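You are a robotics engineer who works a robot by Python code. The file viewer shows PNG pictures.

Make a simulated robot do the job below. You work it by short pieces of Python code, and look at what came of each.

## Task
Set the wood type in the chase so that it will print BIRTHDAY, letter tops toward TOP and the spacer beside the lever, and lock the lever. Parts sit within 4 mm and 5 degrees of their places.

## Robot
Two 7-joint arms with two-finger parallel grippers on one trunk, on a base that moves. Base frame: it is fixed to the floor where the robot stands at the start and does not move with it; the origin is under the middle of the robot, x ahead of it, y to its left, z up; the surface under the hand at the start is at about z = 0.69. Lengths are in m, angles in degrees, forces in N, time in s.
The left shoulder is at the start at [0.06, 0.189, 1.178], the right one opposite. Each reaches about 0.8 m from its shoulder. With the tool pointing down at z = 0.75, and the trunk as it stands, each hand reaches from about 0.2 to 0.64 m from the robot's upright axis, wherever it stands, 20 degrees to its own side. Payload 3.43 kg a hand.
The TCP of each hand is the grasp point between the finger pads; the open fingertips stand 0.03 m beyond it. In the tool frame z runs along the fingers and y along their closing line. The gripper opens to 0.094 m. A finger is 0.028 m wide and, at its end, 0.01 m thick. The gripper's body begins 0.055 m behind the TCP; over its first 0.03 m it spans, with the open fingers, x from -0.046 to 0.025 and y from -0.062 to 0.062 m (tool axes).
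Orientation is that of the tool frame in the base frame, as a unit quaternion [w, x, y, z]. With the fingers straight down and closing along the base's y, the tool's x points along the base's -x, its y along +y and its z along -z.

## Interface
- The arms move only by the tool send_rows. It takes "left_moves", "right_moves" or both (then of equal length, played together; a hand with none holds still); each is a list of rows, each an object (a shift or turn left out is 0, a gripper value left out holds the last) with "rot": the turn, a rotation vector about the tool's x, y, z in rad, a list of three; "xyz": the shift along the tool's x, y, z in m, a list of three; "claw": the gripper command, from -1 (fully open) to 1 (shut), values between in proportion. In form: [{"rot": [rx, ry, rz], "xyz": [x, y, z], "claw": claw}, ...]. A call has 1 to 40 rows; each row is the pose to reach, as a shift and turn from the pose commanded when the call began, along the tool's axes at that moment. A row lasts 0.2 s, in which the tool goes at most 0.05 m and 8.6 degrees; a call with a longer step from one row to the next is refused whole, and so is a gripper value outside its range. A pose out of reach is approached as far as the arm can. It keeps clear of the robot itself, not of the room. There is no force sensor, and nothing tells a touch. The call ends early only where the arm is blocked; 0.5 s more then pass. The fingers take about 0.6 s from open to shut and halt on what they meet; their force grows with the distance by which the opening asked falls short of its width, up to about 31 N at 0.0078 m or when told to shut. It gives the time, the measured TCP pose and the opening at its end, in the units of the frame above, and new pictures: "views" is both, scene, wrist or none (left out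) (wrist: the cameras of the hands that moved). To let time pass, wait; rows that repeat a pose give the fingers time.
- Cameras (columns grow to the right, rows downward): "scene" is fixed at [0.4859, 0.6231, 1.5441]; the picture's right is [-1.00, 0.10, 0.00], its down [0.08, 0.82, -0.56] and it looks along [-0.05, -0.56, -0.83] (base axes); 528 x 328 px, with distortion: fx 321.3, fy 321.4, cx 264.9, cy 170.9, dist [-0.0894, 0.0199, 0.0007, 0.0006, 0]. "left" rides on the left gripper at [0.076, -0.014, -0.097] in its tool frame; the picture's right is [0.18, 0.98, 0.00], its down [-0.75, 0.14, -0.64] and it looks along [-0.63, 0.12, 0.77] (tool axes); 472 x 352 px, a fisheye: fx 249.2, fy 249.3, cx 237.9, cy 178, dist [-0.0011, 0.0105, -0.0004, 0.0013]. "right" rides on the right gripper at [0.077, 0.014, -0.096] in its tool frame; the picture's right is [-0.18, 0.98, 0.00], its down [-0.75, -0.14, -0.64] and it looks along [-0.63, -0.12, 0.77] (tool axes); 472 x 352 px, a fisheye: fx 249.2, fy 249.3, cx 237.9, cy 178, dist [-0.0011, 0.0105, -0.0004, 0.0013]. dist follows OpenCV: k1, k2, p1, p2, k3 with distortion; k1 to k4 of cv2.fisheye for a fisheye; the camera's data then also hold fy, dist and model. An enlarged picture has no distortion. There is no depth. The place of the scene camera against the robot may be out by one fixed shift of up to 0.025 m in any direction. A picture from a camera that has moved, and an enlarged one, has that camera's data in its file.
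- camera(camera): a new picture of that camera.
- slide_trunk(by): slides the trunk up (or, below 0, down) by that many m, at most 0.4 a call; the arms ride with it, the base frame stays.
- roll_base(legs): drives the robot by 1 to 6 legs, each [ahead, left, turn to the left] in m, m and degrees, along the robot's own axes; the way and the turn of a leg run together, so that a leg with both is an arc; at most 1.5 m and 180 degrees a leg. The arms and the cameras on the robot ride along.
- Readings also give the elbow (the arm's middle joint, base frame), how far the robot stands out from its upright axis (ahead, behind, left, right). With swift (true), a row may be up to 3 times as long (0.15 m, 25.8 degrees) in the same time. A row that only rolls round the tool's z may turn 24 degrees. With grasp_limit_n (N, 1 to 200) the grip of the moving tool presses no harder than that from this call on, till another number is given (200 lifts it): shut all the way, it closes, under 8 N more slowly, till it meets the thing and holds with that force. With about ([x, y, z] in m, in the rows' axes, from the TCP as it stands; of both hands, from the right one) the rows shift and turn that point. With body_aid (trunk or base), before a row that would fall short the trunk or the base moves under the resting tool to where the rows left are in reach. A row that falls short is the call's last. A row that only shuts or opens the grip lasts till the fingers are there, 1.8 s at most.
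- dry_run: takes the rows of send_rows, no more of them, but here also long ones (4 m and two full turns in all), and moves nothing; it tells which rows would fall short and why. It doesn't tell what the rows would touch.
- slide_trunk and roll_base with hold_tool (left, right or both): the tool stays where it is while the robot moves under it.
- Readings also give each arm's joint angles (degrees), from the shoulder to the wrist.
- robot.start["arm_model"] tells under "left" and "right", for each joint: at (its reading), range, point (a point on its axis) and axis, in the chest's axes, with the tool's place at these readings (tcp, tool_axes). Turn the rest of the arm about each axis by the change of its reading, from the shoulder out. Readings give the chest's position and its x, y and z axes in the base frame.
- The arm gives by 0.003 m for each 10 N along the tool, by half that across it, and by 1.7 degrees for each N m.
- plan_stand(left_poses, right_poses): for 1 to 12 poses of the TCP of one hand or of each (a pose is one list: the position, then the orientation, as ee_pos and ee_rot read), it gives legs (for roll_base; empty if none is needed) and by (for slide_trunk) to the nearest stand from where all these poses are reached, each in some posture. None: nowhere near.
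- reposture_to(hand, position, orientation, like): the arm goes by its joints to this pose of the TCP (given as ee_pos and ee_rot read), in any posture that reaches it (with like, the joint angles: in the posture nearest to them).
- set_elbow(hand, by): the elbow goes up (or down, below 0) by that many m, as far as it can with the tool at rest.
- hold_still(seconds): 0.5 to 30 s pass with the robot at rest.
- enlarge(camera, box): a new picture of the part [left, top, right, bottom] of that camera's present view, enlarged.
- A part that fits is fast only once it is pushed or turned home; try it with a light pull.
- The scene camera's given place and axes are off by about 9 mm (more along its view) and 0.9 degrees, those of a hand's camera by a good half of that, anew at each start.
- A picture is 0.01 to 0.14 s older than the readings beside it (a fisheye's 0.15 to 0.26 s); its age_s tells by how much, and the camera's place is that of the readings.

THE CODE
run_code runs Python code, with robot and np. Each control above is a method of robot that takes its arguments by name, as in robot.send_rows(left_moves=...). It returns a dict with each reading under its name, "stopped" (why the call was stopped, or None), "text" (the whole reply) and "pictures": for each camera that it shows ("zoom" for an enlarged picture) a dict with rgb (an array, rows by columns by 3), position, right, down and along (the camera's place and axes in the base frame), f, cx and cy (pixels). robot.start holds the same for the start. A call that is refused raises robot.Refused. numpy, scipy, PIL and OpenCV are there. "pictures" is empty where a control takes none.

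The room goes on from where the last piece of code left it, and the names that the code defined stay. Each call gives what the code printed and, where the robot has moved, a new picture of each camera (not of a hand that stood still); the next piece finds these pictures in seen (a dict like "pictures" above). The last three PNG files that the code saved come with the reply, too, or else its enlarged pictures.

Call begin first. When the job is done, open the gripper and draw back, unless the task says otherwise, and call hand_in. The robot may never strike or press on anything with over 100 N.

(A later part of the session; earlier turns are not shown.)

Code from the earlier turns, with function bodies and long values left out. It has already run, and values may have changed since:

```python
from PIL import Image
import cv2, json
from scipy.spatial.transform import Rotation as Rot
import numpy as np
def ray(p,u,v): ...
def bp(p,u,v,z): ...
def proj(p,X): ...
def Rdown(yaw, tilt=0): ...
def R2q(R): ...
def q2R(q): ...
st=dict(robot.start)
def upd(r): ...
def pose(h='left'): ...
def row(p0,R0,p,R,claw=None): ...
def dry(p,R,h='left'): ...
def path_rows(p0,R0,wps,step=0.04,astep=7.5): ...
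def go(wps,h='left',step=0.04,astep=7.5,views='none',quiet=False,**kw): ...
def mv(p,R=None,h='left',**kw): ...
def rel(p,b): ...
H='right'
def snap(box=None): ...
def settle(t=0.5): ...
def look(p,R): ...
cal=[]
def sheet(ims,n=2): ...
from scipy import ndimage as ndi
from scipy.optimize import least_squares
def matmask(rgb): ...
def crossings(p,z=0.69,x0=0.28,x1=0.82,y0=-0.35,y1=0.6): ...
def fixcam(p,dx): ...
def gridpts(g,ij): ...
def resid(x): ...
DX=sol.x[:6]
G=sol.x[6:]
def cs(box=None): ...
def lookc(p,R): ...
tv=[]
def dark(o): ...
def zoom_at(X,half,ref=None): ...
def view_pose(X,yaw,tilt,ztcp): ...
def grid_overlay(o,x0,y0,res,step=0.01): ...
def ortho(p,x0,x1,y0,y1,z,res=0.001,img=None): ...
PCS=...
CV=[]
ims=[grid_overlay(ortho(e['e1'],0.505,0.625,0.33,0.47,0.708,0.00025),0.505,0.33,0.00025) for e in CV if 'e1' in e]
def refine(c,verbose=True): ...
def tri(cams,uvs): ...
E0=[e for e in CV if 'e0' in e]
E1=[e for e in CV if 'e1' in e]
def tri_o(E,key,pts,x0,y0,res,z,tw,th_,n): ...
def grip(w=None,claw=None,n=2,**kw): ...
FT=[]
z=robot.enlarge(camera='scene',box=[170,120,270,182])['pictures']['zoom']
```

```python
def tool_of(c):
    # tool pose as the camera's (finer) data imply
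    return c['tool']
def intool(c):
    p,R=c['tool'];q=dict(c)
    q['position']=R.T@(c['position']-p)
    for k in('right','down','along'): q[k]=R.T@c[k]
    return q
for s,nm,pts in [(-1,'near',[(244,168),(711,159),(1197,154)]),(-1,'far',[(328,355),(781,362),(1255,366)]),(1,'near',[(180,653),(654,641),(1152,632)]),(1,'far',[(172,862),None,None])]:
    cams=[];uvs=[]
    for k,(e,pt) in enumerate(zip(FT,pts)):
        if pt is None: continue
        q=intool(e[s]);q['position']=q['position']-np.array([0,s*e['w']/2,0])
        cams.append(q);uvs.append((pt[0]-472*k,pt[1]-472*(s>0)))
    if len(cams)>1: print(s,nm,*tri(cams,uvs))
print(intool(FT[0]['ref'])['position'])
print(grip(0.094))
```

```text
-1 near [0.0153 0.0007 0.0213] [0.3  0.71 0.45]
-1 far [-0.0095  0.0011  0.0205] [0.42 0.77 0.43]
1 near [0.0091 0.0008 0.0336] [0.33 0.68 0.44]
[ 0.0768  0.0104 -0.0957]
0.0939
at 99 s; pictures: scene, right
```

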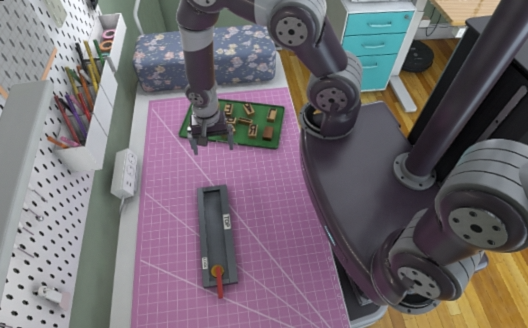

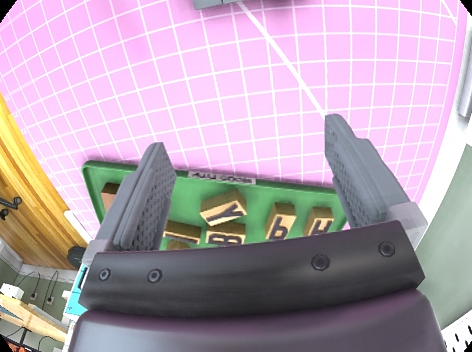

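```python
for e in FT:
    for k in ('ref',-1,1):
        q=intool(e[k]);print(k,q['position'],q['right'],q['along'],q['f'],q['cx'],q['cy'])
allc=[fixcam(c,DX) for c in cal]+tv+[e['ref'] for e in CV]
Pm=np.mean([intool(c)['position'] for c in allc],0)
Rm=Rot.from_matrix([np.array([intool(c)[k] for k in('right','down','along')]).T for c in allc]).mean().as_matrix()
print(Pm,np.std([intool(c)['position'] for c in allc],0));print(Rm)
def intool(c):
    q=dict(c);q['position']=Pm.copy();q['right'],q['down'],q['along']=Rm.T
    return q
for s,nm,pts in [(-1,'near',[(244,168),(711,159),(1197,154)]),(-1,'far',[(328,355),(781,362),(1255,366)]),(1,'near',[(180,653),(654,641),(1152,632)])]:
    cams=[];uvs=[]
    for k,(e,pt) in enumerate(zip(FT,pts)):
        q=intool(e[s]);q['position']=q['position']-np.array([0,s*e['w']/2,0])
        cams.append(q);uvs.append((pt[0]-472*k,pt[1]-472*(s>0)))
    print(s,nm,*tri(cams,uvs))
    print([bp(c,*uv,0.03) for c,uv in zip(cams,uvs)])
```

```text
ref [ 0.0768  0.0104 -0.0957] [-0.189   0.9819  0.009 ] [-0.6259 -0.1275  0.7694] 249.2 237.9 178.0
-1 [ 0.0768  0.0104 -0.0957] [-0.189   0.9819  0.009 ] [-0.6259 -0.1275  0.7694] 1289.6 648.6 362.1
1 [ 0.0768  0.0104 -0.0957] [-0.189   0.9819  0.009 ] [-0.6259 -0.1275  0.7694] 1169.3 -253.4 494.4
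ref [ 0.077   0.0102 -0.0956] [-0.1878  0.9822  0.0076] [-0.6272 -0.1259  0.7686] 249.2 237.9 178.0
-1 [ 0.077   0.0102 -0.0956] [-0.1878  0.9822  0.0076] [-0.6272 -0.1259  0.7686] 1383.1 471.0 401.9
1 [ 0.077   0.0102 -0.0956] [-0.1878  0.9822  0.0076] [-0.6272 -0.1259  0.7686] 1319.3 -85.9 484.4
ref [ 0.0763  0.0123 -0.095 ] [-0.1885  0.982   0.0094] [-0.627  -0.1277  0.7685] 249.2 237.9 178.0
-1 [ 0.0763  0.0123 -0.095 ] [-0.1885  0.982   0.0094] [-0.627  -0.1277  0.7685] 1408.6 343.2 426.1
1 [ 0.0763  0.0123 -0.095 ] [-0.1885  0.982   0.0094] [-0.627  -0.1277  0.7685] 1387.3 80.6 466.1
[ 0.0781  0.0111 -0.0958] [0.001  0.001  0.0008]
[[-0.1894 -0.7573 -0.625 ]
 [ 0.9819 -0.1405 -0.1273]
 [ 0.0086 -0.6378  0.7702]]
-1 near [ 0.0135 -0.0013  0.0278] [0.03 0.02 0.01]
[array([ 0.0123, -0.0024,  0.03  ]), array([ 0.0123, -0.002 ,  0.03  ]), array([ 0.0123, -0.0017,  0.03  ])]
-1 far [-0.0127 -0.0009  0.0269] [0.38 0.21 0.17]
[array([-0.0155, -0.0024,  0.03  ]), array([-0.0147, -0.0018,  0.03  ]), array([-0.0148, -0.0014,  0.03  ])]
1 near [0.0137 0.0001 0.0277] [0.03 0.04 0.02]
[array([0.0125, 0.0008, 0.03  ]), array([0.0124, 0.0004, 0.03  ]), array([0.0125, 0.0001, 0.03  ])]
at 99 s; pictures: none, as the robot has not moved
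```

```python
def pick_pose(n,flip=False):
    x,y,a,w=PCS[n]
    yaw=a+90+(180 if flip else 0)
    yaw=(yaw+222)%360-222
    R=Rdown(yaw);off=max(0.0,0.0155-w/2)
    return np.array([x,y,0])+R[:,0]*off,yaw
def draw_fingers(o,x0,y0,res,p,yaw,w,col=(255,0,0)):
    R=Rdown(yaw)
    for s in(-1,1):
        pts=[p+R@[a,s*(w/2+b),0] for a,b in[(-.014,0),(.014,0),(.014,.01),(-.014,.01)]]
        cv2.polylines(o,[np.int32([[(q[1]-y0)/res,(q[0]-x0)/res] for q in pts])],True,col,1,cv2.LINE_AA)
o=ortho(tv[2],0.34,0.70,-0.31,-0.05,0.716,0.0004).copy()
for n in 'YADHTRBS':
    p,yaw=pick_pose(n);print(n,p,yaw)
    draw_fingers(o,0.34,-0.31,0.0004,p,yaw,0.06)
draw_fingers(o,0.34,-0.31,0.0004,np.array([*PCS['I'][:2],0]),PCS['I'][2],0.026,(0,0,255))
Image.fromarray(o).save('a.png')
# plane sweep on wood body outline between two views
for n in 'BYRIS':
    x,y,a,w=PCS[n];out=[]
    for z in np.arange(0.712,0.7225,0.0005):
        ims=[ortho(c,x-0.03,x+0.03,y-0.03,y+0.03,z,0.0005).astype(np.float32) for c in [tv[1],tv[2],tv[3],tv[5]]]
        g=[(ndi.gaussian_filter(i[...,0]-i[...,1],1)-ndi.gaussian_filter(i[...,0]-i[...,1],3)).ravel() for i in ims]
        g=np.array([i/np.linalg.norm(i) for i in g]);M=g@g.T
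        out.append((M[np.triu_indices(4,1)].mean(),z))
    print(n,max(out))
```

```text
Y [ 0.5227 -0.1144  0.    ] 109.89999999999998
A [ 0.443  -0.2098  0.    ] -163.39999999999998
D [ 0.6187 -0.246   0.    ] -193.60000000000002
H [ 0.6363 -0.1609  0.    ] -11.800000000000011
T [ 0.5623 -0.2307  0.    ] -17.599999999999994
R [ 0.4322 -0.1057  0.    ] -11.599999999999994
B [ 0.5157 -0.164   0.    ] 74.19999999999999
S [ 0.3836 -0.0942  0.    ] -196.89999999999998
B (np.float32(0.55967665), np.float64(0.7174999999999994))
Y (np.float32(0.5761881), np.float64(0.7164999999999995))
R (np.float32(0.640606), np.float64(0.7174999999999994))
I (np.float32(0.66527766), np.float64(0.7179999999999993))
S (np.float32(0.339458), np.float64(0.7164999999999995))
at 99 s; pictures: a.png
```

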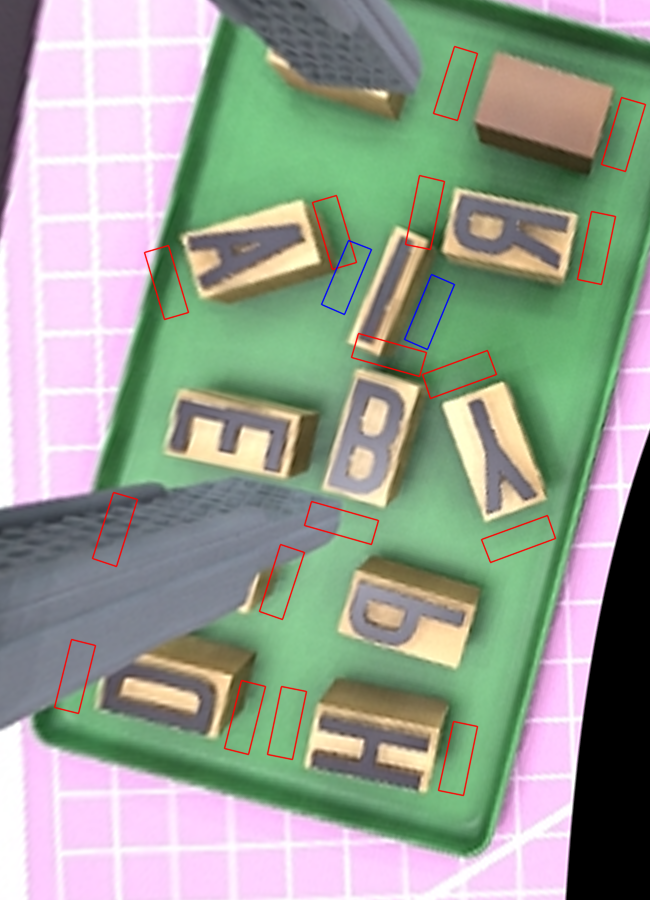

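```python
def loc(verbose=True):
    """true tool pose from the mat grid; returns refined picture and correction"""
    c=cs();d=refine(c,verbose);c2=fixcam(c,d)
    Rc=np.array([c2[k] for k in('right','down','along')]).T
    R=Rc@Rm.T;p=c2['position']-R@Pm
    c2['tool']=(p,R)
    return c2
def samepose(z,ref):
    q=dict(z)
    for k in('position','right','down','along','tool'): q[k]=ref[k]
    return q
def zoomr(X,half,ref): return samepose(zoom_at(X,half,ref),ref)
CH=dict(o=np.array([0.5795,0.1183]),a=3.6,zt=0.7128)
def chase_axes():
    a=np.radians(CH['a']);return np.array([np.cos(a),np.sin(a),0]),np.array([-np.sin(a),np.cos(a),0])
def cw(s,t,z):
    et,es=chase_axes();return np.array([*CH['o'],z])+et*t+es*s
def wc(X):
    et,es=chase_axes();d=np.array(X)-np.array([*CH['o'],0]);return np.array([d@es,d@et,d[2]])
def plane_img(p,O,e_row,e_col,nr,nc,res):
    I,J=np.meshgrid(np.arange(nr),np.arange(nc),indexing='ij')
    pts=O+I.reshape(-1,1)*res*e_row+J.reshape(-1,1)*res*e_col
    uv=proj(p,pts).astype(np.float32)
    return cv2.remap(p['rgb'],uv[:,0].reshape(nr,nc),uv[:,1].reshape(nr,nc),cv2.INTER_CUBIC)
def cortho(p,s0,s1,t0,t1,z,res=0.0002,lines=()):
    et,es=chase_axes()
    o=plane_img(p,cw(s0,t0,z),et,es,int(round((t1-t0)/res)),int(round((s1-s0)/res)),res)
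    o=grid_overlay(o,t0,s0,res)
    for t in lines:
        i=int(round((t-t0)/res))
        for j in range(0,o.shape[1],40): cv2.line(o,(j,i),(j+10,i),(0,255,0),1)
    return o
grip(0.06)
YAW=CH['a']-90
SV=[]
for s in(0.005,0.1,0.19):
    mv(cw(s,-0.008,0.77),Rdown(YAW),H,quiet=True);settle(1)
    ref=loc();print(st['right_joint angles'],wc(ref['tool'][0]),wc(pose(H)[0]))
    SV.append((s,ref,zoomr(cw(s+0.015,0,0.713),58,ref)))
Image.fromarray(sheet([cortho(z,s-0.02,s+0.06,-0.04,0.04,CH['zt'],0.000125,(-0.0255,0.0255)) for s,_,z in SV],2)).save('a.png')
Image.fromarray(sheet([z['rgb'] for s,_,z in SV if z['rgb'].shape==SV[0][2]['rgb'].shape],3)).save('b.png')
```

```text
right at [0.5698 0.124  0.7738] err mm [-1.4  1.2  3.8] deg 0.5 open 0.0602
refine n 87 res 0.15 [ 0.4  0.5 -0.5] [ 0.02 -0.11 -0.1 ]
[10.4, 36.0, 35.3, 107.2, -3.5, 1.4, 89.0] [ 0.0053 -0.0064  0.7714] [ 0.0072 -0.0088  0.7712]
refine n 70 res 0.16 [ 1.9  0.7 -1.8] [ 0.13 -0.14 -0.13]
[-7.4, 35.5, 36.4, 104.1, 0.8, 4.2, 103.2] [ 0.1002 -0.0059  0.7709] [ 0.1008 -0.007   0.7708]
right at [0.5569 0.3052 0.77  ] err mm [-2.7 -2.2  0. ] deg 0.3 open 0.0602
refine n 73 res 0.14 [0.7 0.4 0.2] [ 0.19 -0.03 -0.09]
[-22.1, 38.5, 33.7, 99.3, 0.6, 8.3, 117.7] [ 0.1882 -0.0084  0.7707] [ 0.1881 -0.0109  0.7701]
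at 106 s; pictures: scene, right, a.png, b.png
```

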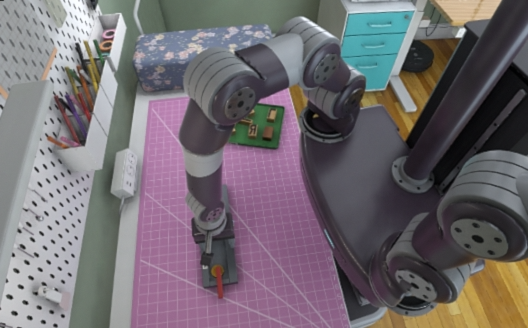

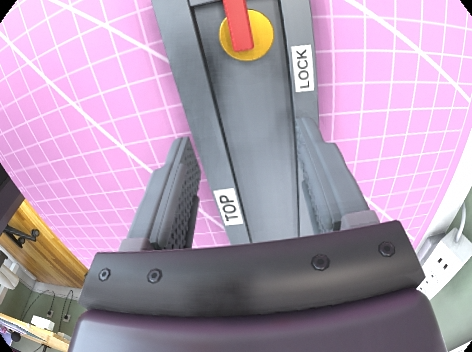

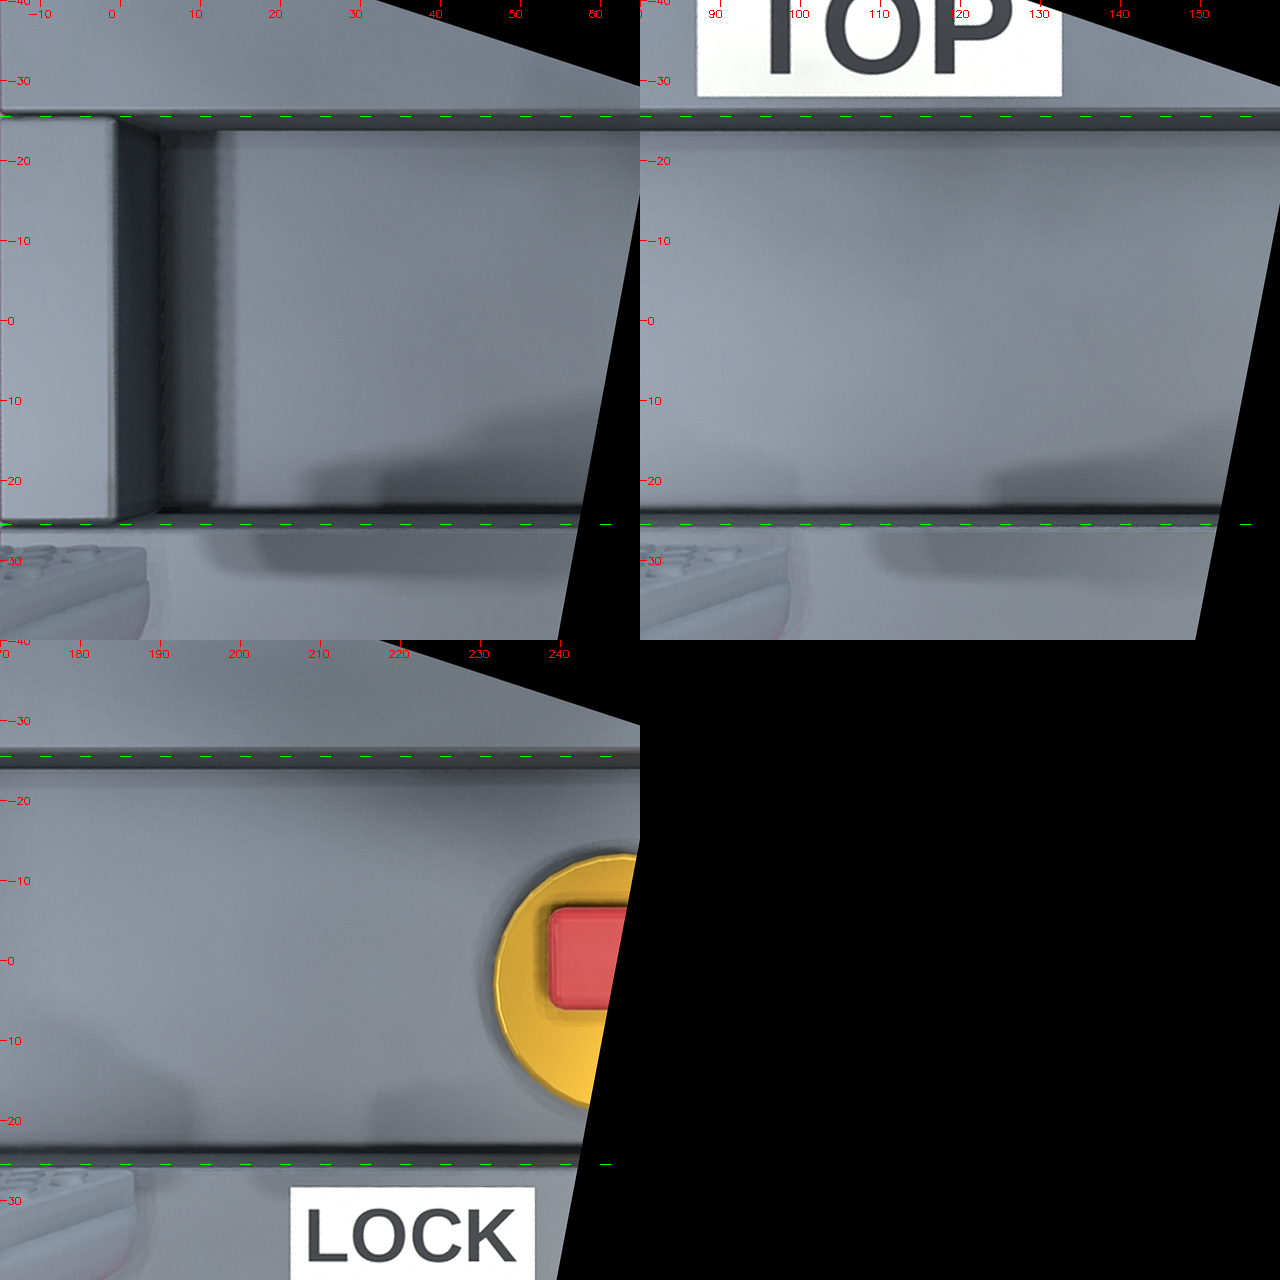

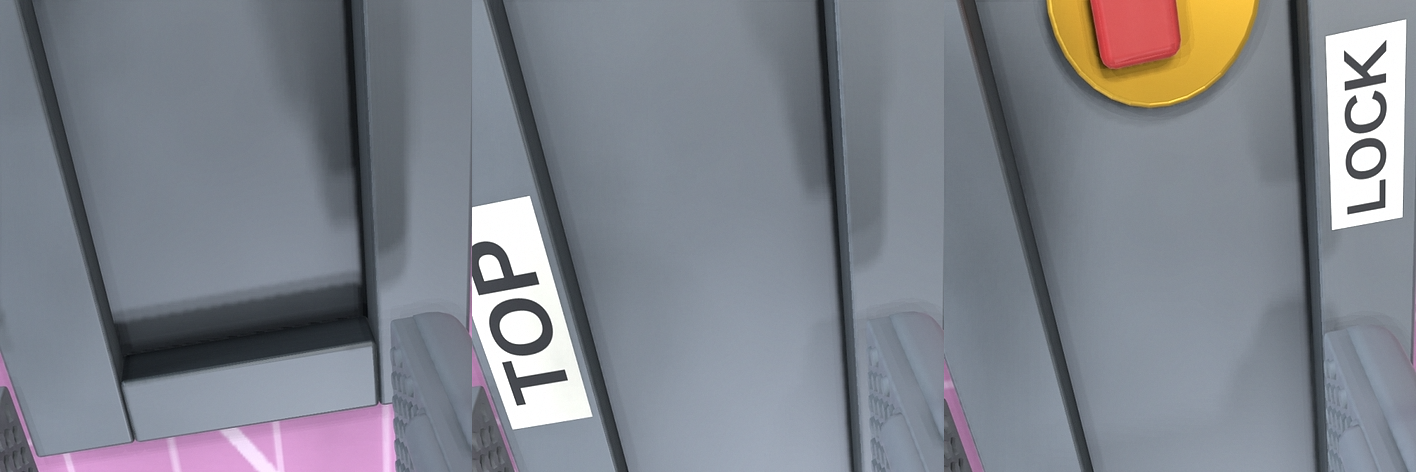

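```python
CH['o']=cw(-0.0003,-0.00015,0)[:2]
mv(cw(0.06,0,0.79),Rdown(YAW),H,quiet=True)
r=upd(robot.slide_trunk(by=-0.05,hold_tool='right'));print(r['stopped'],st['chest position'],st['right_joint angles'])
def go_yaw(p,yaw0,yaw1,via=None,**kw):
    """move with a yaw change along the given (unwrapped) way; tool stays vertical"""
    p0,_=pose(H);pts=[p0]+([np.array(v,float) for v in via] if via else [])+[np.array(p,float)]
    L=np.r_[0,np.cumsum([np.linalg.norm(b-a) for a,b in zip(pts,pts[1:])])]+1e-9*np.arange(len(pts))
    n=max(2,int(np.ceil(max(L[-1]/0.03,abs(yaw1-yaw0)/7))))
    wps=[]
    for i in range(1,n+1):
        s=i/n;q=[np.interp(s*L[-1],L,[a[k] for a in pts]) for k in range(3)]
        wps.append((np.array(q),Rdown(yaw0+(yaw1-yaw0)*s)))
    return go(wps,h=H,step=0.045,astep=8.3,**kw)
p,yaw=pick_pose('Y')
go_yaw([p[0],p[1],0.79],YAW,yaw,via=[[0.6,0.0,0.80]]);print(st['right_joint angles'])
mv([p[0],p[1],0.765],Rdown(yaw),H);settle(1)
ref=loc();print(ref['tool'][0],pose(H)[0],st['right_joint angles'])
def tortho(c,zt,x0=-0.035,x1=0.035,y0=-0.045,y1=0.045,res=0.000125):
    """picture on the plane tool z=zt; rows: tool x decreasing, cols: tool y"""
    q=intool(c)
    o=plane_img(q,np.array([x1,y0,zt]),np.array([-1.,0,0]),np.array([0,1.,0]),int(round((x1-x0)/res)),int(round((y1-y0)/res)),res).copy()
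    for x in np.arange(np.ceil(x0/.01)*.01,x1,.01):
        i=int(round((x1-x)/res));cv2.line(o,(0,i),(8,i),(255,0,0),1);cv2.putText(o,'%d'%round(x*1000),(9,i+4),0,0.4,(255,0,0),1)
    for y in np.arange(np.ceil(y0/.01)*.01,y1,.01):
        j=int(round((y-y0)/res));cv2.line(o,(j,0),(j,8),(255,0,0),1);cv2.putText(o,'%d'%round(y*1000),(j-8,20),0,0.4,(255,0,0),1)
    return o
def trect(o,xc,yc,w,l=0.05,x1=0.035,y0=-0.045,res=0.000125,col=(0,255,0)):
    for sx in(-1,1):
        for sy in(-1,1):
            i=(x1-(xc+sx*w/2))/res;j=(yc+sy*l/2-y0)/res
            cv2.line(o,(int(j),int(i)),(int(j-sy*25),int(i)),col,1);cv2.line(o,(int(j),int(i)),(int(j),int(i+sx*25)),col,1)
    return o
tp,tR=ref['tool']
z=zoomr(tp+tR@[0,0,tp[2]-0.7165],62,ref)
Image.fromarray(trect(tortho(z,tp[2]-0.7165),-0.0025,-0.0006,0.026)).save('a.png')
```

```text
right at [0.577  0.18   0.7917] err mm [1.4 2.1 1.7] deg 0.5 open 0.0602
None [0.1816, 0.3034, 1.0533] [0.1, 23.3, 35.1, 109.2, 0.7, 12.3, 95.3]
right at [ 0.5235 -0.116   0.7896] err mm [ 0.8 -1.6 -0.4] deg 0.3 open 0.0602
[53.9, 28.4, 31.9, 101.4, -0.4, 18.3, -153.7]
right at [ 0.5229 -0.1137  0.7657] err mm [0.2 0.7 0.7] deg 0.3 open 0.0602
refine n 24 res 0.06 [-1.2 -2.2 -1.1] [ 0.1  -0.01  0.01]
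[ 0.5222 -0.1168  0.7638] [ 0.5227 -0.1142  0.7643] [53.8, 31.9, 33.5, 99.7, 0.2, 14.9, -153.7]
at 117 s; pictures: scene, right, left, a.png
```

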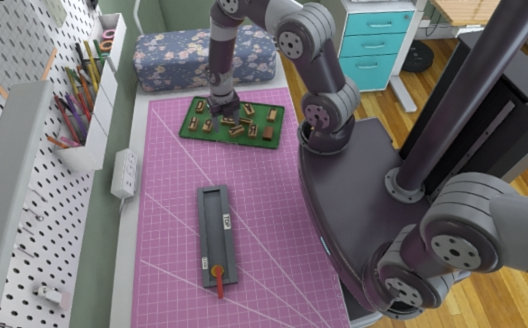

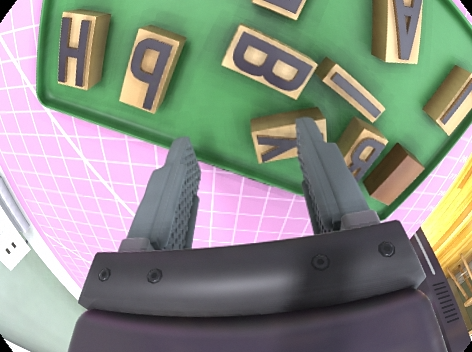

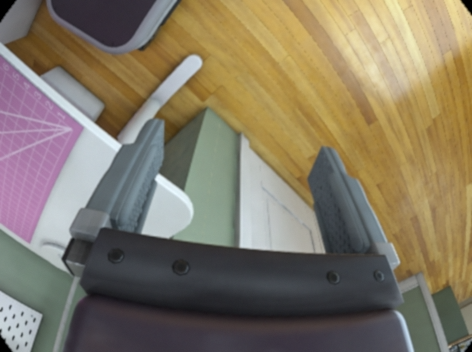

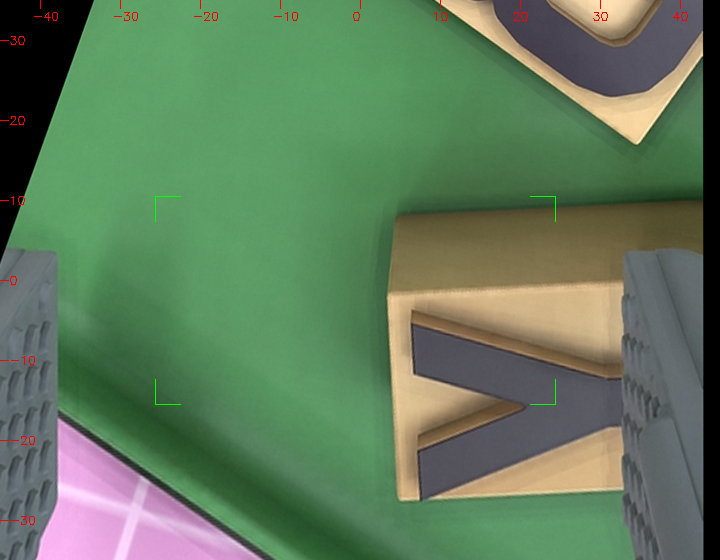

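```python
mv([0.5227,-0.1144,0.82],Rdown(109.9),H)
go_yaw([0.49,-0.18,0.83],109.9,-90)
grip(0.094);settle(1)
ref=loc();print(st['right_joint angles'])
o=ortho(ref,0.34,0.70,-0.31,-0.05,0.7165,0.0004).copy()
def draw_piece(o,x0,y0,res,pc,col=(255,0,0)):
    x,y,a,w=pc;u=np.array([np.cos(np.radians(a)),np.sin(np.radians(a))]);v=np.array([-u[1],u[0]])
    pts=[np.array([x,y])+u*0.025*i+v*w/2*j for i,j in[(1,1),(1,-1),(-1,-1),(-1,1)]]
    cv2.polylines(o,[np.int32([[(q[1]-y0)/res*8,(q[0]-x0)/res*8] for q in pts])],True,col,1,cv2.LINE_AA,3)
for n in PCS: draw_piece(o,0.34,-0.31,0.0004,PCS[n])
Image.fromarray(grid_overlay(o,0.34,-0.31,0.0004,0.02)).save('a.png')
z=robot.enlarge(camera='scene',box=[170,85,295,160])['pictures']['zoom']
Image.fromarray(z['rgb']).save('b.png')
```

```text
right at [ 0.5212 -0.1138  0.8233] err mm [-1.5  0.6  3.3] deg 0.3 open 0.0602
right at [ 0.4929 -0.1803  0.8285] err mm [ 2.9 -0.3 -1.5] deg 0.3 open 0.0602
refine n 28 res 0.12 [ 1.2 -1.4 -0.5] [ 0.2  -0.17 -0.16]
[64.3, 26.5, 28.6, 97.4, -0.2, 27.7, 35.6]
at 127 s; pictures: scene, right, a.png, b.png
```

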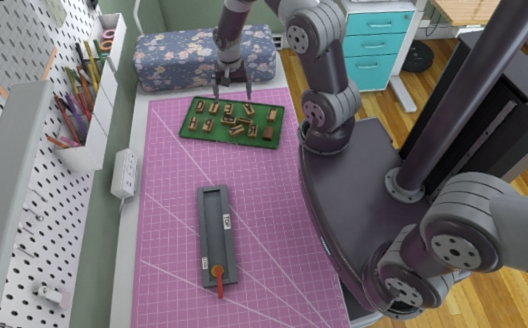

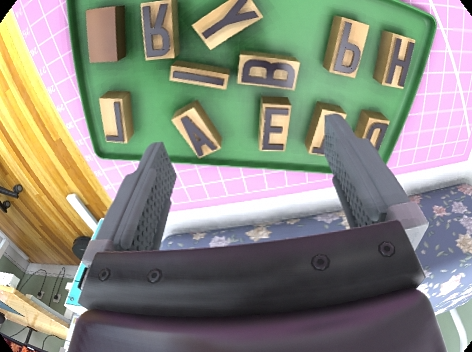

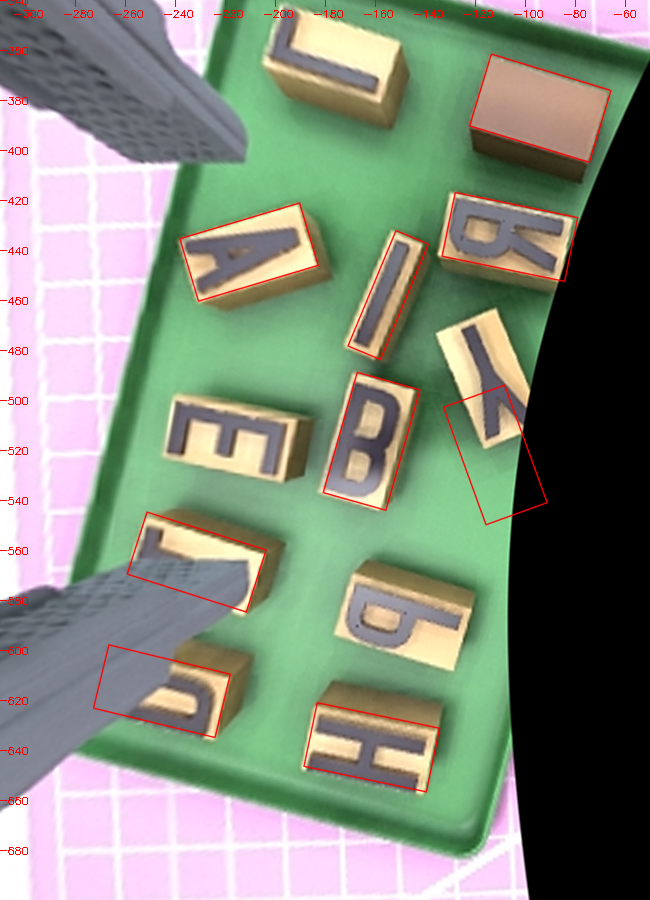

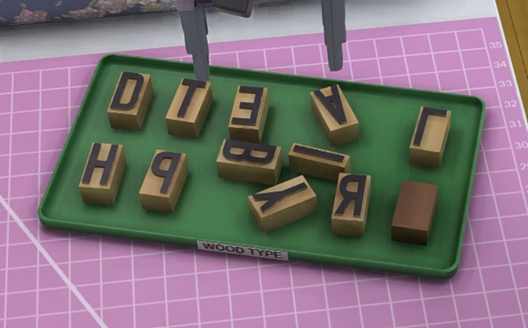

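```python
from scipy.optimize import minimize
ZB=0.7165
def rect_samples(x,y,a,w,l=0.05,n=24):
    u=np.array([np.cos(np.radians(a)),np.sin(np.radians(a))]);v=np.array([-u[1],u[0]]);c=np.array([x,y])
    k=np.linspace(-0.92,0.92,n)[:,None]
    P=np.vstack([c+u*l/2+v*k*w/2,c-u*l/2+v*k*w/2,c+v*w/2+u*k*l/2,c-v*w/2+u*k*l/2])
    N=np.vstack([np.tile(d,(n,1)) for d in(u,-u,v,-v)])
    return P,N
def fit_piece(c,pc,z=ZB,rng=0.006,arng=8,l=0.05):
    x,y,a,w=pc;res=0.0002;x0,y0=x-0.05,y-0.05
    o=ortho(c,x0,x0+0.1,y0,y0+0.1,z,res);r=o[...,0].astype(np.float32)
    def score(v,img,d):
        P,N=rect_samples(v[0],v[1],v[2],w,l)
        f=lambda Q:ndi.map_coordinates(img,[(Q[:,0]-x0)/res,(Q[:,1]-y0)/res],order=1,mode='nearest')
        return np.tanh((f(P-N*d)-f(P+N*d))/50).mean()
    g=ndi.gaussian_filter(r,2.0);best=max((score((x+dx,y+dy,a+da),g,0.0007),x+dx,y+dy,a+da) for dx in np.arange(-rng,rng+1e-6,0.001) for dy in np.arange(-rng,rng+1e-6,0.001) for da in np.arange(-arng,arng+.1,2))
    g=ndi.gaussian_filter(r,1.0);b=np.array(best[1:])
    s=minimize(lambda v:-score(b+v*[0.001,0.001,1],g,0.0004),np.zeros(3),method='Nelder-Mead',options=dict(initial_simplex=np.vstack([np.zeros(3),np.eye(3)*0.5]),xatol=0.01))
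    v=b+s.x*[0.001,0.001,1];new=(v[0],v[1],v[2],w)
    o=o.copy();draw_piece(o,x0,y0,res,new)
    return new,-s.fun,o,(x0,y0,res)
ref=lookc([0.48,-0.165,0.80],Rdown(-90));ref=loc()
z=zoomr([0.49,-0.114,ZB],70,ref)
new,sc,o,(x0,y0,res)=fit_piece(z,(0.491,-0.114,21,0.026))
print(new,sc);PCS['Y']=new
p,yaw=pick_pose('Y');draw_fingers(o,x0,y0,res,p,yaw,0.058,(0,0,255))
Image.fromarray(grid_overlay(o,x0,y0,res)).save('a.png')
```

```text
refine n 27 res 0.11 [ 2.1 -2.3  0.2] [ 0.11 -0.1  -0.2 ]
(np.float64(0.4912457624280062), np.float64(-0.11423482400757053), np.float64(22.857675410595366), 0.026) 0.9769983887672424
at 128 s; pictures: scene, right, a.png
```

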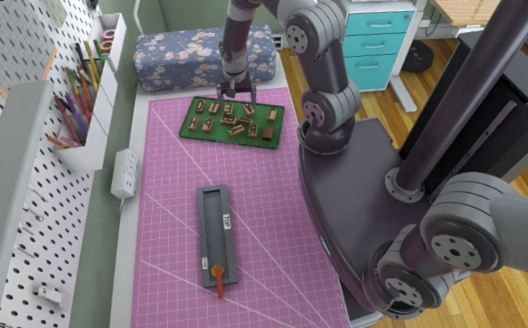

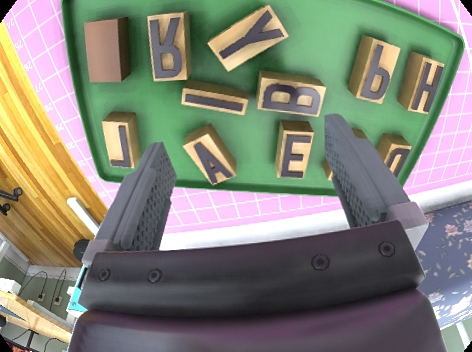

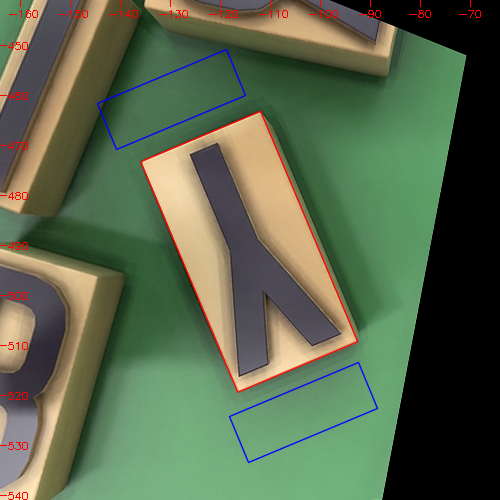

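```python
cur={}
def setcur(c): cur['p'],cur['R']=c['tool'][0].copy(),c['tool'][1].copy()
def fine(p,R=None,step=0.006,hold=1,**kw):
    """move relative to the tracked (visual) pose"""
    R=cur['R'] if R is None else R
    L=path_rows(cur['p'],cur['R'],[(np.array(p,float),R)],step,3)
    rows=[row(cur['p'],cur['R'],a,b) for a,b in L];rows+=[rows[-1]]*hold
    r=upd(robot.send_rows(**{H+'_moves':rows},**kw))
    if r['stopped']: print('STOPPED',r['stopped'])
    cur['p'],cur['R']=np.array(p,float),R
    return r
OFF={'Y':0.001}
YC=-0.0006
def pick_pose(n,flip=False):
    x,y,a,w=PCS[n]
    yaw=a+90+(180 if flip else 0)
    yaw=(yaw+222)%360-222
    R=Rdown(yaw);off=OFF.get(n,max(0.0,0.0155-w/2))
    return np.array([x,y,0])+R[:,0]*off-R[:,1]*YC,yaw
def curyaw():
    # unwrapped yaw from the joints
    j=st['right_joint angles'];g=10-j[0]-j[6]-j[4]*np.cos(np.radians(j[5]))
    R=pose(H)[1];y=np.degrees(np.arctan2(-R[1,0],-R[0,0]))
    return y+360*round((g-y)/360)
def refit(n,rng=0.005):
    settle(0.6);ref=loc();setcur(ref)
    z=zoomr([*PCS[n][:2],ZB],72,ref)
    new,sc,o,fr=fit_piece(z,PCS[n],rng=rng,arng=6)
    print(n,'shift mm',np.round((np.array(new[:2])-PCS[n][:2])*1000,1),'deg %.1f score %.2f'%(new[2]-PCS[n][2],sc),'z vis %.4f read %.4f'%(cur['p'][2],pose(H)[0][2]))
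    return new,sc,o,fr
def hover(n,flip=False,w=0.058,via=None):
    p,yaw=pick_pose(n,flip)
    if abs(st[H+'_opening']-w)>0.001: grip(w)
    go_yaw([p[0],p[1],0.785],curyaw(),yaw,via=via,quiet=True)
    mv([p[0],p[1],0.756],Rdown(yaw),H,quiet=True)
    new,sc,o,fr=refit(n)
    if sc>0.7: PCS[n]=new
    p,yaw=pick_pose(n,flip);draw_fingers(o,*fr,p,yaw,w,(0,0,255))
    Image.fromarray(grid_overlay(o,*fr)).save('a.png')
    print(st['right_joint angles'])
    return sc
sc=hover('Y')
```

```text
refine n 14 res 0.08 [-0.3 -2.3 -0.3] [ 0.08 -0.03 -0.04]
Y shift mm [-0.9  0.1] deg -0.1 score 0.94 z vis 0.7552 read 0.7557
[57.6, 29.1, 38.5, 100.9, -1.5, 11.5, -159.0]
at 138 s; pictures: scene, right, a.png
```

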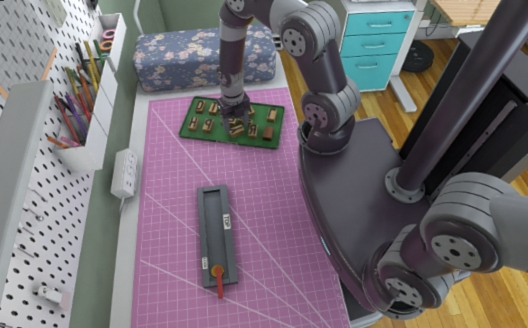

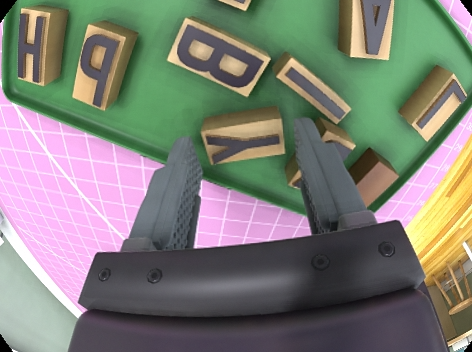

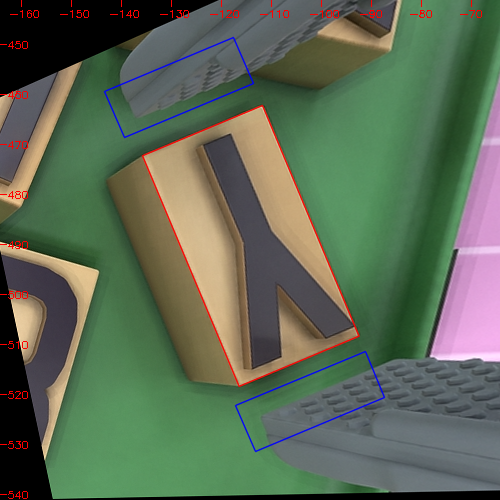

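```python
ZG=0.737
def descend(n,flip=False):
    p,yaw=pick_pose(n,flip)
    fine([p[0],p[1],cur['p'][2]-0.003],Rdown(yaw),hold=1)
    fine([p[0],p[1],ZG],Rdown(yaw),hold=1)
descend('Y');settle(0.5)
ref=loc();print(ref['tool'][0],cur['p'],pose(H)[0])
tp,tR=ref['tool']
z=zoomr(tp+tR@[0,0,0.027],78,ref)
Image.fromarray(z['rgb']).save('a.png')
Image.fromarray(trect(tortho(z,tp[2]-ZB),-0.001,YC,0.026)).save('b.png')
```

```text
refine n 5 res 0.13 [-0.3 -0.7 -3.1] [ 0.08 -0.09  0.23]
[ 0.4907 -0.1144  0.7363] [ 0.4902 -0.1153  0.737 ] [ 0.4899 -0.1128  0.7392]
at 139 s; pictures: scene, right, a.png, b.png
```

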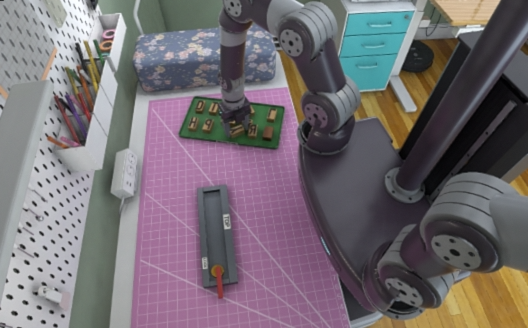

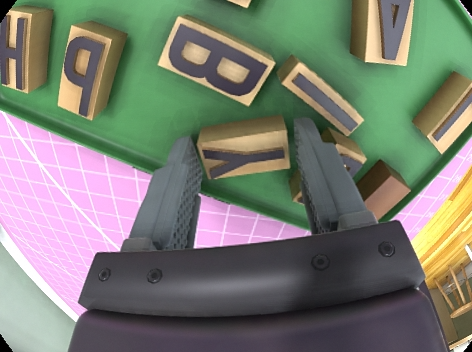

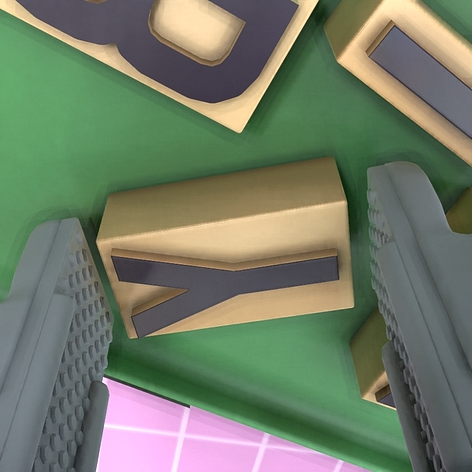

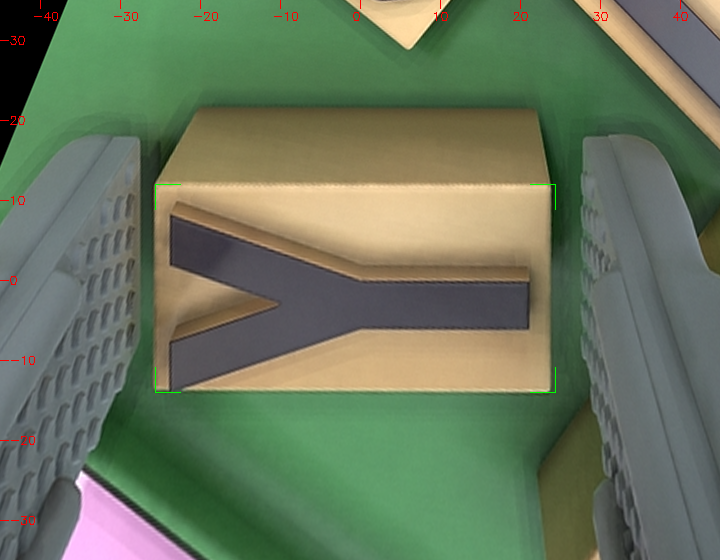

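```python
ZG=0.738
fine(cur['p']+[0,0,0.001])
print(grip(claw=1,n=3,grasp_limit_n=12));settle(0.5);print(st[H+'_opening'])
fine(cur['p']+[0,0,0.012],step=0.004);fine(cur['p']+[0,0,0.04],step=0.015);settle(0.5)
print(st[H+'_opening'])
def box_edges(v,w,h=0.02,l=0.05):
    # v: xc,yc,ztop, pitch(about y), roll(about x), yaw(about z) in the tool frame
    R=Rot.from_rotvec([v[4],v[3],v[5]]).as_matrix();c=np.array(v[:3])
    f=lambda a,b,d:c+R@[a*w/2,b*l/2,d*h]
    return {'tn':(f(1,-1,0),f(1,1,0)),'tf':(f(-1,-1,0),f(-1,1,0)),'tl':(f(1,-1,0),f(-1,-1,0)),'tr':(f(1,1,0),f(-1,1,0)),
            'bn':(f(1,-1,1),f(1,1,1)),'vl':(f(1,-1,0),f(1,-1,1)),'vr':(f(1,1,0),f(1,1,1))}
def handzoom():
    q=intool(cs());u,v=proj(q,[0,0,0.028])[0]
    return intool(cs([int(u-66),int(v-66),int(u+66),int(v+66)]))
hz=handzoom()
Image.fromarray(hz['rgb']).save('a.png')
Image.fromarray(trect(tortho(hz,0.0215),-0.001,YC,0.026)).save('b.png')
```

```text
0.0496
0.0496
0.0496
at 144 s; pictures: scene, right, a.png, b.png
```

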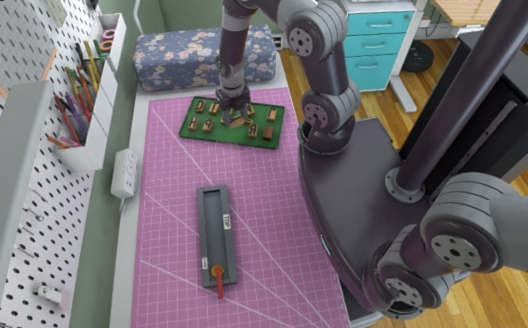

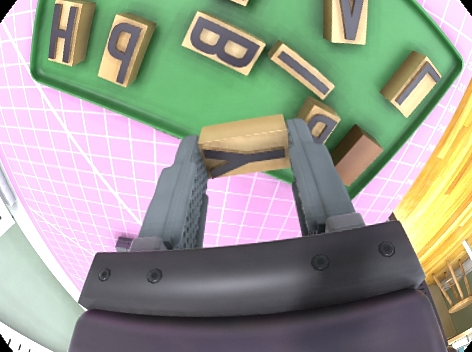

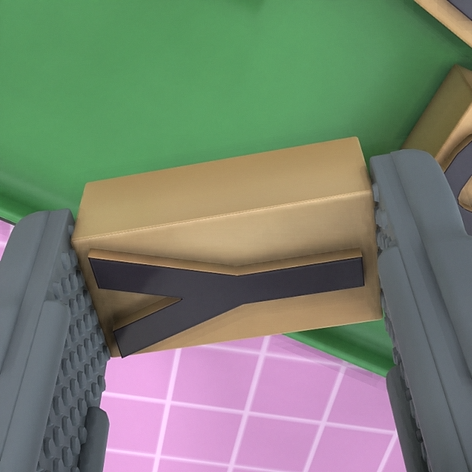

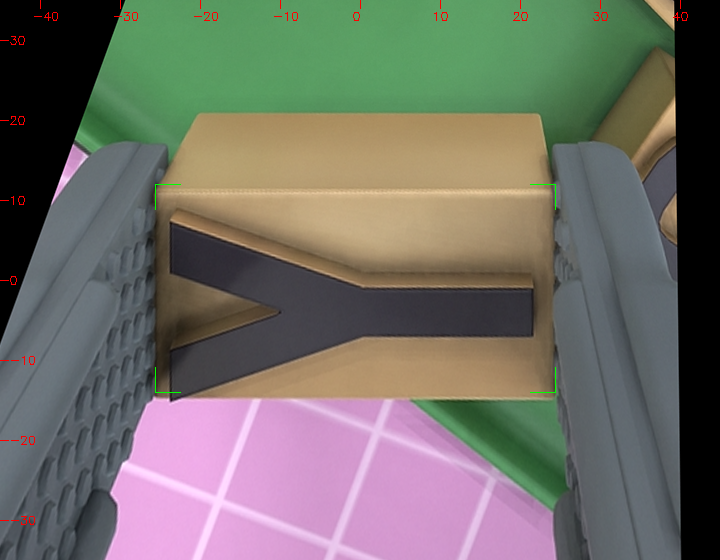

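```python
def fit_hand(hz,w,xc0,zt0=0.0215,h=0.02):
    img=ndi.gaussian_filter(hz['rgb'].astype(np.float32),(1.2,1.2,0))
    def score(v):
        E=box_edges([v[0],v[1],v[2],0,0,0],w,h);tot=0
        for k,wt in dict(tn=0.6,tf=1,tl=0.7,tr=0.7,bn=1,vl=0.6,vr=0.6).items():
            a,b=E[k];P=proj(hz,a+(b-a)*np.linspace(0.12,0.88,25)[:,None])
            t=P[-1]-P[0];t/=np.linalg.norm(t);nrm=np.array([-t[1],t[0]])*1.5
            f=lambda Q:np.stack([ndi.map_coordinates(img[...,i],[Q[:,1],Q[:,0]],order=1,mode='nearest') for i in range(3)],1)
            d1,d2=f(P+nrm),f(P-nrm)
            dd=np.abs((d1[:,0]-d1[:,2])-(d2[:,0]-d2[:,2]))+0.3*np.abs(d1-d2).mean(1)
            tot+=wt*np.tanh(dd/40).mean()
        return tot/5.2-0.005*((v[2]-zt0)/0.001)**2
    best=max((score((xc0+dx-0.6*dz,YC+dy,zt0+dz)),xc0+dx-0.6*dz,YC+dy,zt0+dz) for dx in np.arange(-0.003,0.0031,0.0004) for dy in(-0.0003,0,0.0003) for dz in(-0.002,-0.001,0,0.001,0.002))
    b=np.array(best[1:])
    s=minimize(lambda v:-score(b+v*0.001),np.zeros(3),method='Nelder-Mead',options=dict(initial_simplex=np.vstack([np.zeros(3),np.eye(3)*0.3]),xatol=0.01))
    v=b+s.x*0.001
    o=hz['rgb'].copy()
    for a,b in box_edges([*v,0,0,0],w,h).values():
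        for s0,s1 in((0,.15),(.85,1)):
            P=proj(hz,[a+(b-a)*s0,a+(b-a)*s1]);cv2.line(o,tuple(np.int32(P[0]*8)),tuple(np.int32(P[1]*8)),(255,0,0),1,cv2.LINE_AA,3)
    print('in hand mm',np.round(v*1000,2),'score %.2f'%-s.fun)
    return v,o
HB,o=fit_hand(hz,0.026,-0.001)
Image.fromarray(o).save('b.png')
ZF=0.701
def tcp_for(s,t,zbot,h=0.02):
    R=Rdown(YAW);return cw(s,t,zbot)-R@[HB[0],HB[1],HB[2]+h]
def block_state(h=0.02):
    b=wc(cur['p']+cur['R']@[HB[0],HB[1],HB[2]+h])
    e=np.degrees(Rot.from_matrix(cur['R']@Rdown(YAW).T).as_rotvec())
    print('block bottom s,t,z',np.round(b*1000,2),'rot err',np.round(e,2))
    return b,e
def line_up(s,tol=0.00025,n=5):
    for i in range(n):
        settle(0.6);ref=loc(False);setcur(ref);b,e=block_state()
        if abs(b[1])<tol and abs(b[0]-s)<0.0006 and abs(e[2])<0.25 and abs(b[2]-CH['zt']-0.002)<0.0008: break
        if i<n-1: fine(tcp_for(s,0,CH['zt']+0.002),Rdown(YAW))
    return ref
def show_place(ref,s,w,name='a.png'):
    z=zoomr(cw(s+0.008,0,0.715),72,ref)
    Image.fromarray(z['rgb']).save(name)
    return z
def carry(s):
    p=tcp_for(s,0,CH['zt']+0.002)
    p0=pose(H)[0]
    go_yaw([p[0],p[1],0.785],curyaw(),YAW,via=[[p0[0],p0[1],0.80],[0.6,0.0,0.80]],quiet=True)
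    mv([p[0],p[1],p[2]+0.008],Rdown(YAW),H,quiet=True)
    print(st['right_joint angles'],st[H+'_opening'])
carry(0.016)
ref=line_up(0.016)
z=show_place(ref,0.016,0.026)
Image.fromarray(cortho(z,-0.01,0.06,-0.04,0.04,CH['zt'],0.000125,(-0.02575,0.02575))).save('c.png')
```

```text
in hand mm [-1.93 -0.79 21.76] score 0.70
[8.3, 24.9, 40.3, 105.2, 0.7, 9.4, 87.3] 0.0496
block bottom s,t,z [ 15.31   1.06 723.58] rot err [0.14 0.02 0.02]
block bottom s,t,z [ 16.81  -0.1  714.14] rot err [-0.37  0.07  0.04]
block bottom s,t,z [ 15.12   0.66 714.72] rot err [ 0.09  0.01 -0.46]
block bottom s,t,z [ 15.62  -0.18 715.35] rot err [0.07 0.03 0.03]
at 156 s; pictures: scene, right, b.png, a.png, c.png
```

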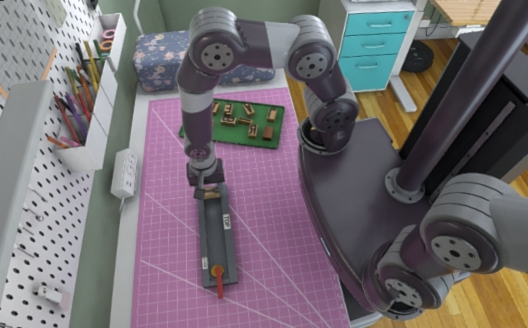

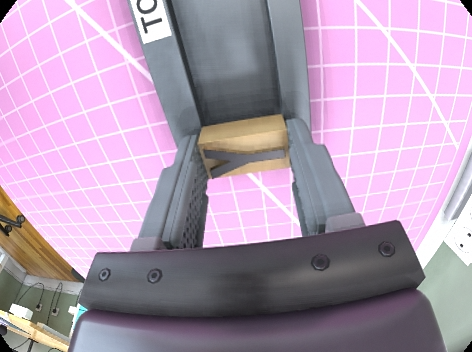

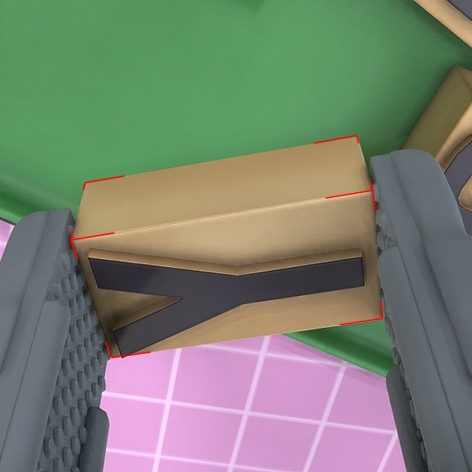

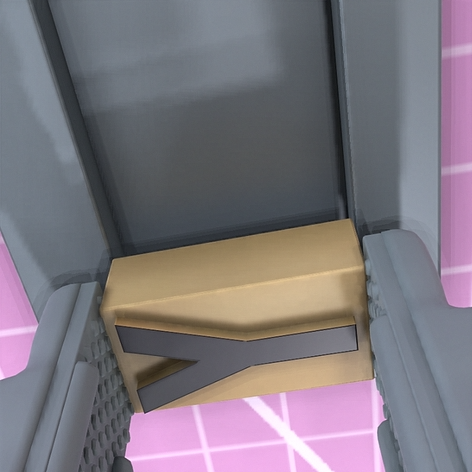

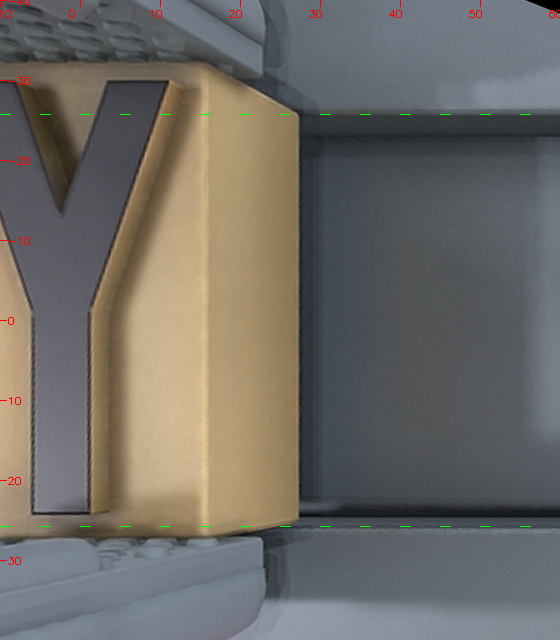

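```python
fine(cur['p']+[0,0,-0.0055],step=0.002)
settle(0.5);ref=loc(False);want=cur['p'].copy();setcur(ref);print((cur['p']-want)*1000);block_state()
hz=handzoom();v,o=fit_hand(hz,0.026,HB[0],HB[2]);Image.fromarray(o).save('a.png')
```

```text
[-0.3216  0.9568 -0.5415]
block bottom s,t,z [ 16.59  -0.44 709.3 ] rot err [0.07 0.03 0.03]
in hand mm [-2.05 -0.81 21.89] score 0.73
at 157 s; pictures: scene, right, a.png
```

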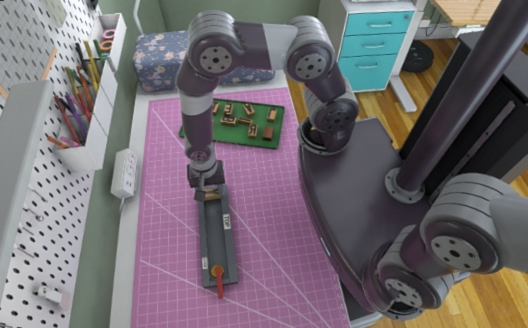

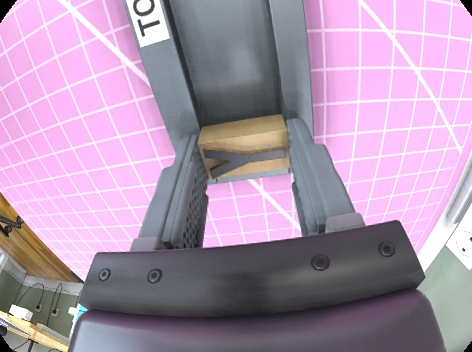

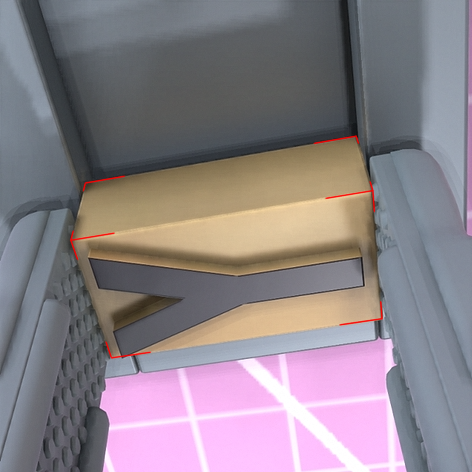

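```python
def seat(s_final,w):
    b,_=block_state()
    fine(tcp_for(b[0],0,0.7025),Rdown(YAW),step=0.003,hold=0)
    fine(tcp_for(s_final-0.0003,0,0.7022),Rdown(YAW),step=0.0015)
    settle(0.5);ref=loc(False);setcur(ref);b,e=block_state()
    hz=handzoom();v,o=fit_hand(hz,w,HB[0],HB[2]);Image.fromarray(o).save('a.png')
    return b,v
seat(0.013,0.026)
```

```text
block bottom s,t,z [ 16.59  -0.44 709.3 ] rot err [0.07 0.03 0.03]
block bottom s,t,z [ 13.05  -0.22 702.11] rot err [ 0.3  -0.02 -0.05]
in hand mm [-2.16 -0.86 22.02] score 0.61
at 160 s; pictures: scene, right, a.png
```

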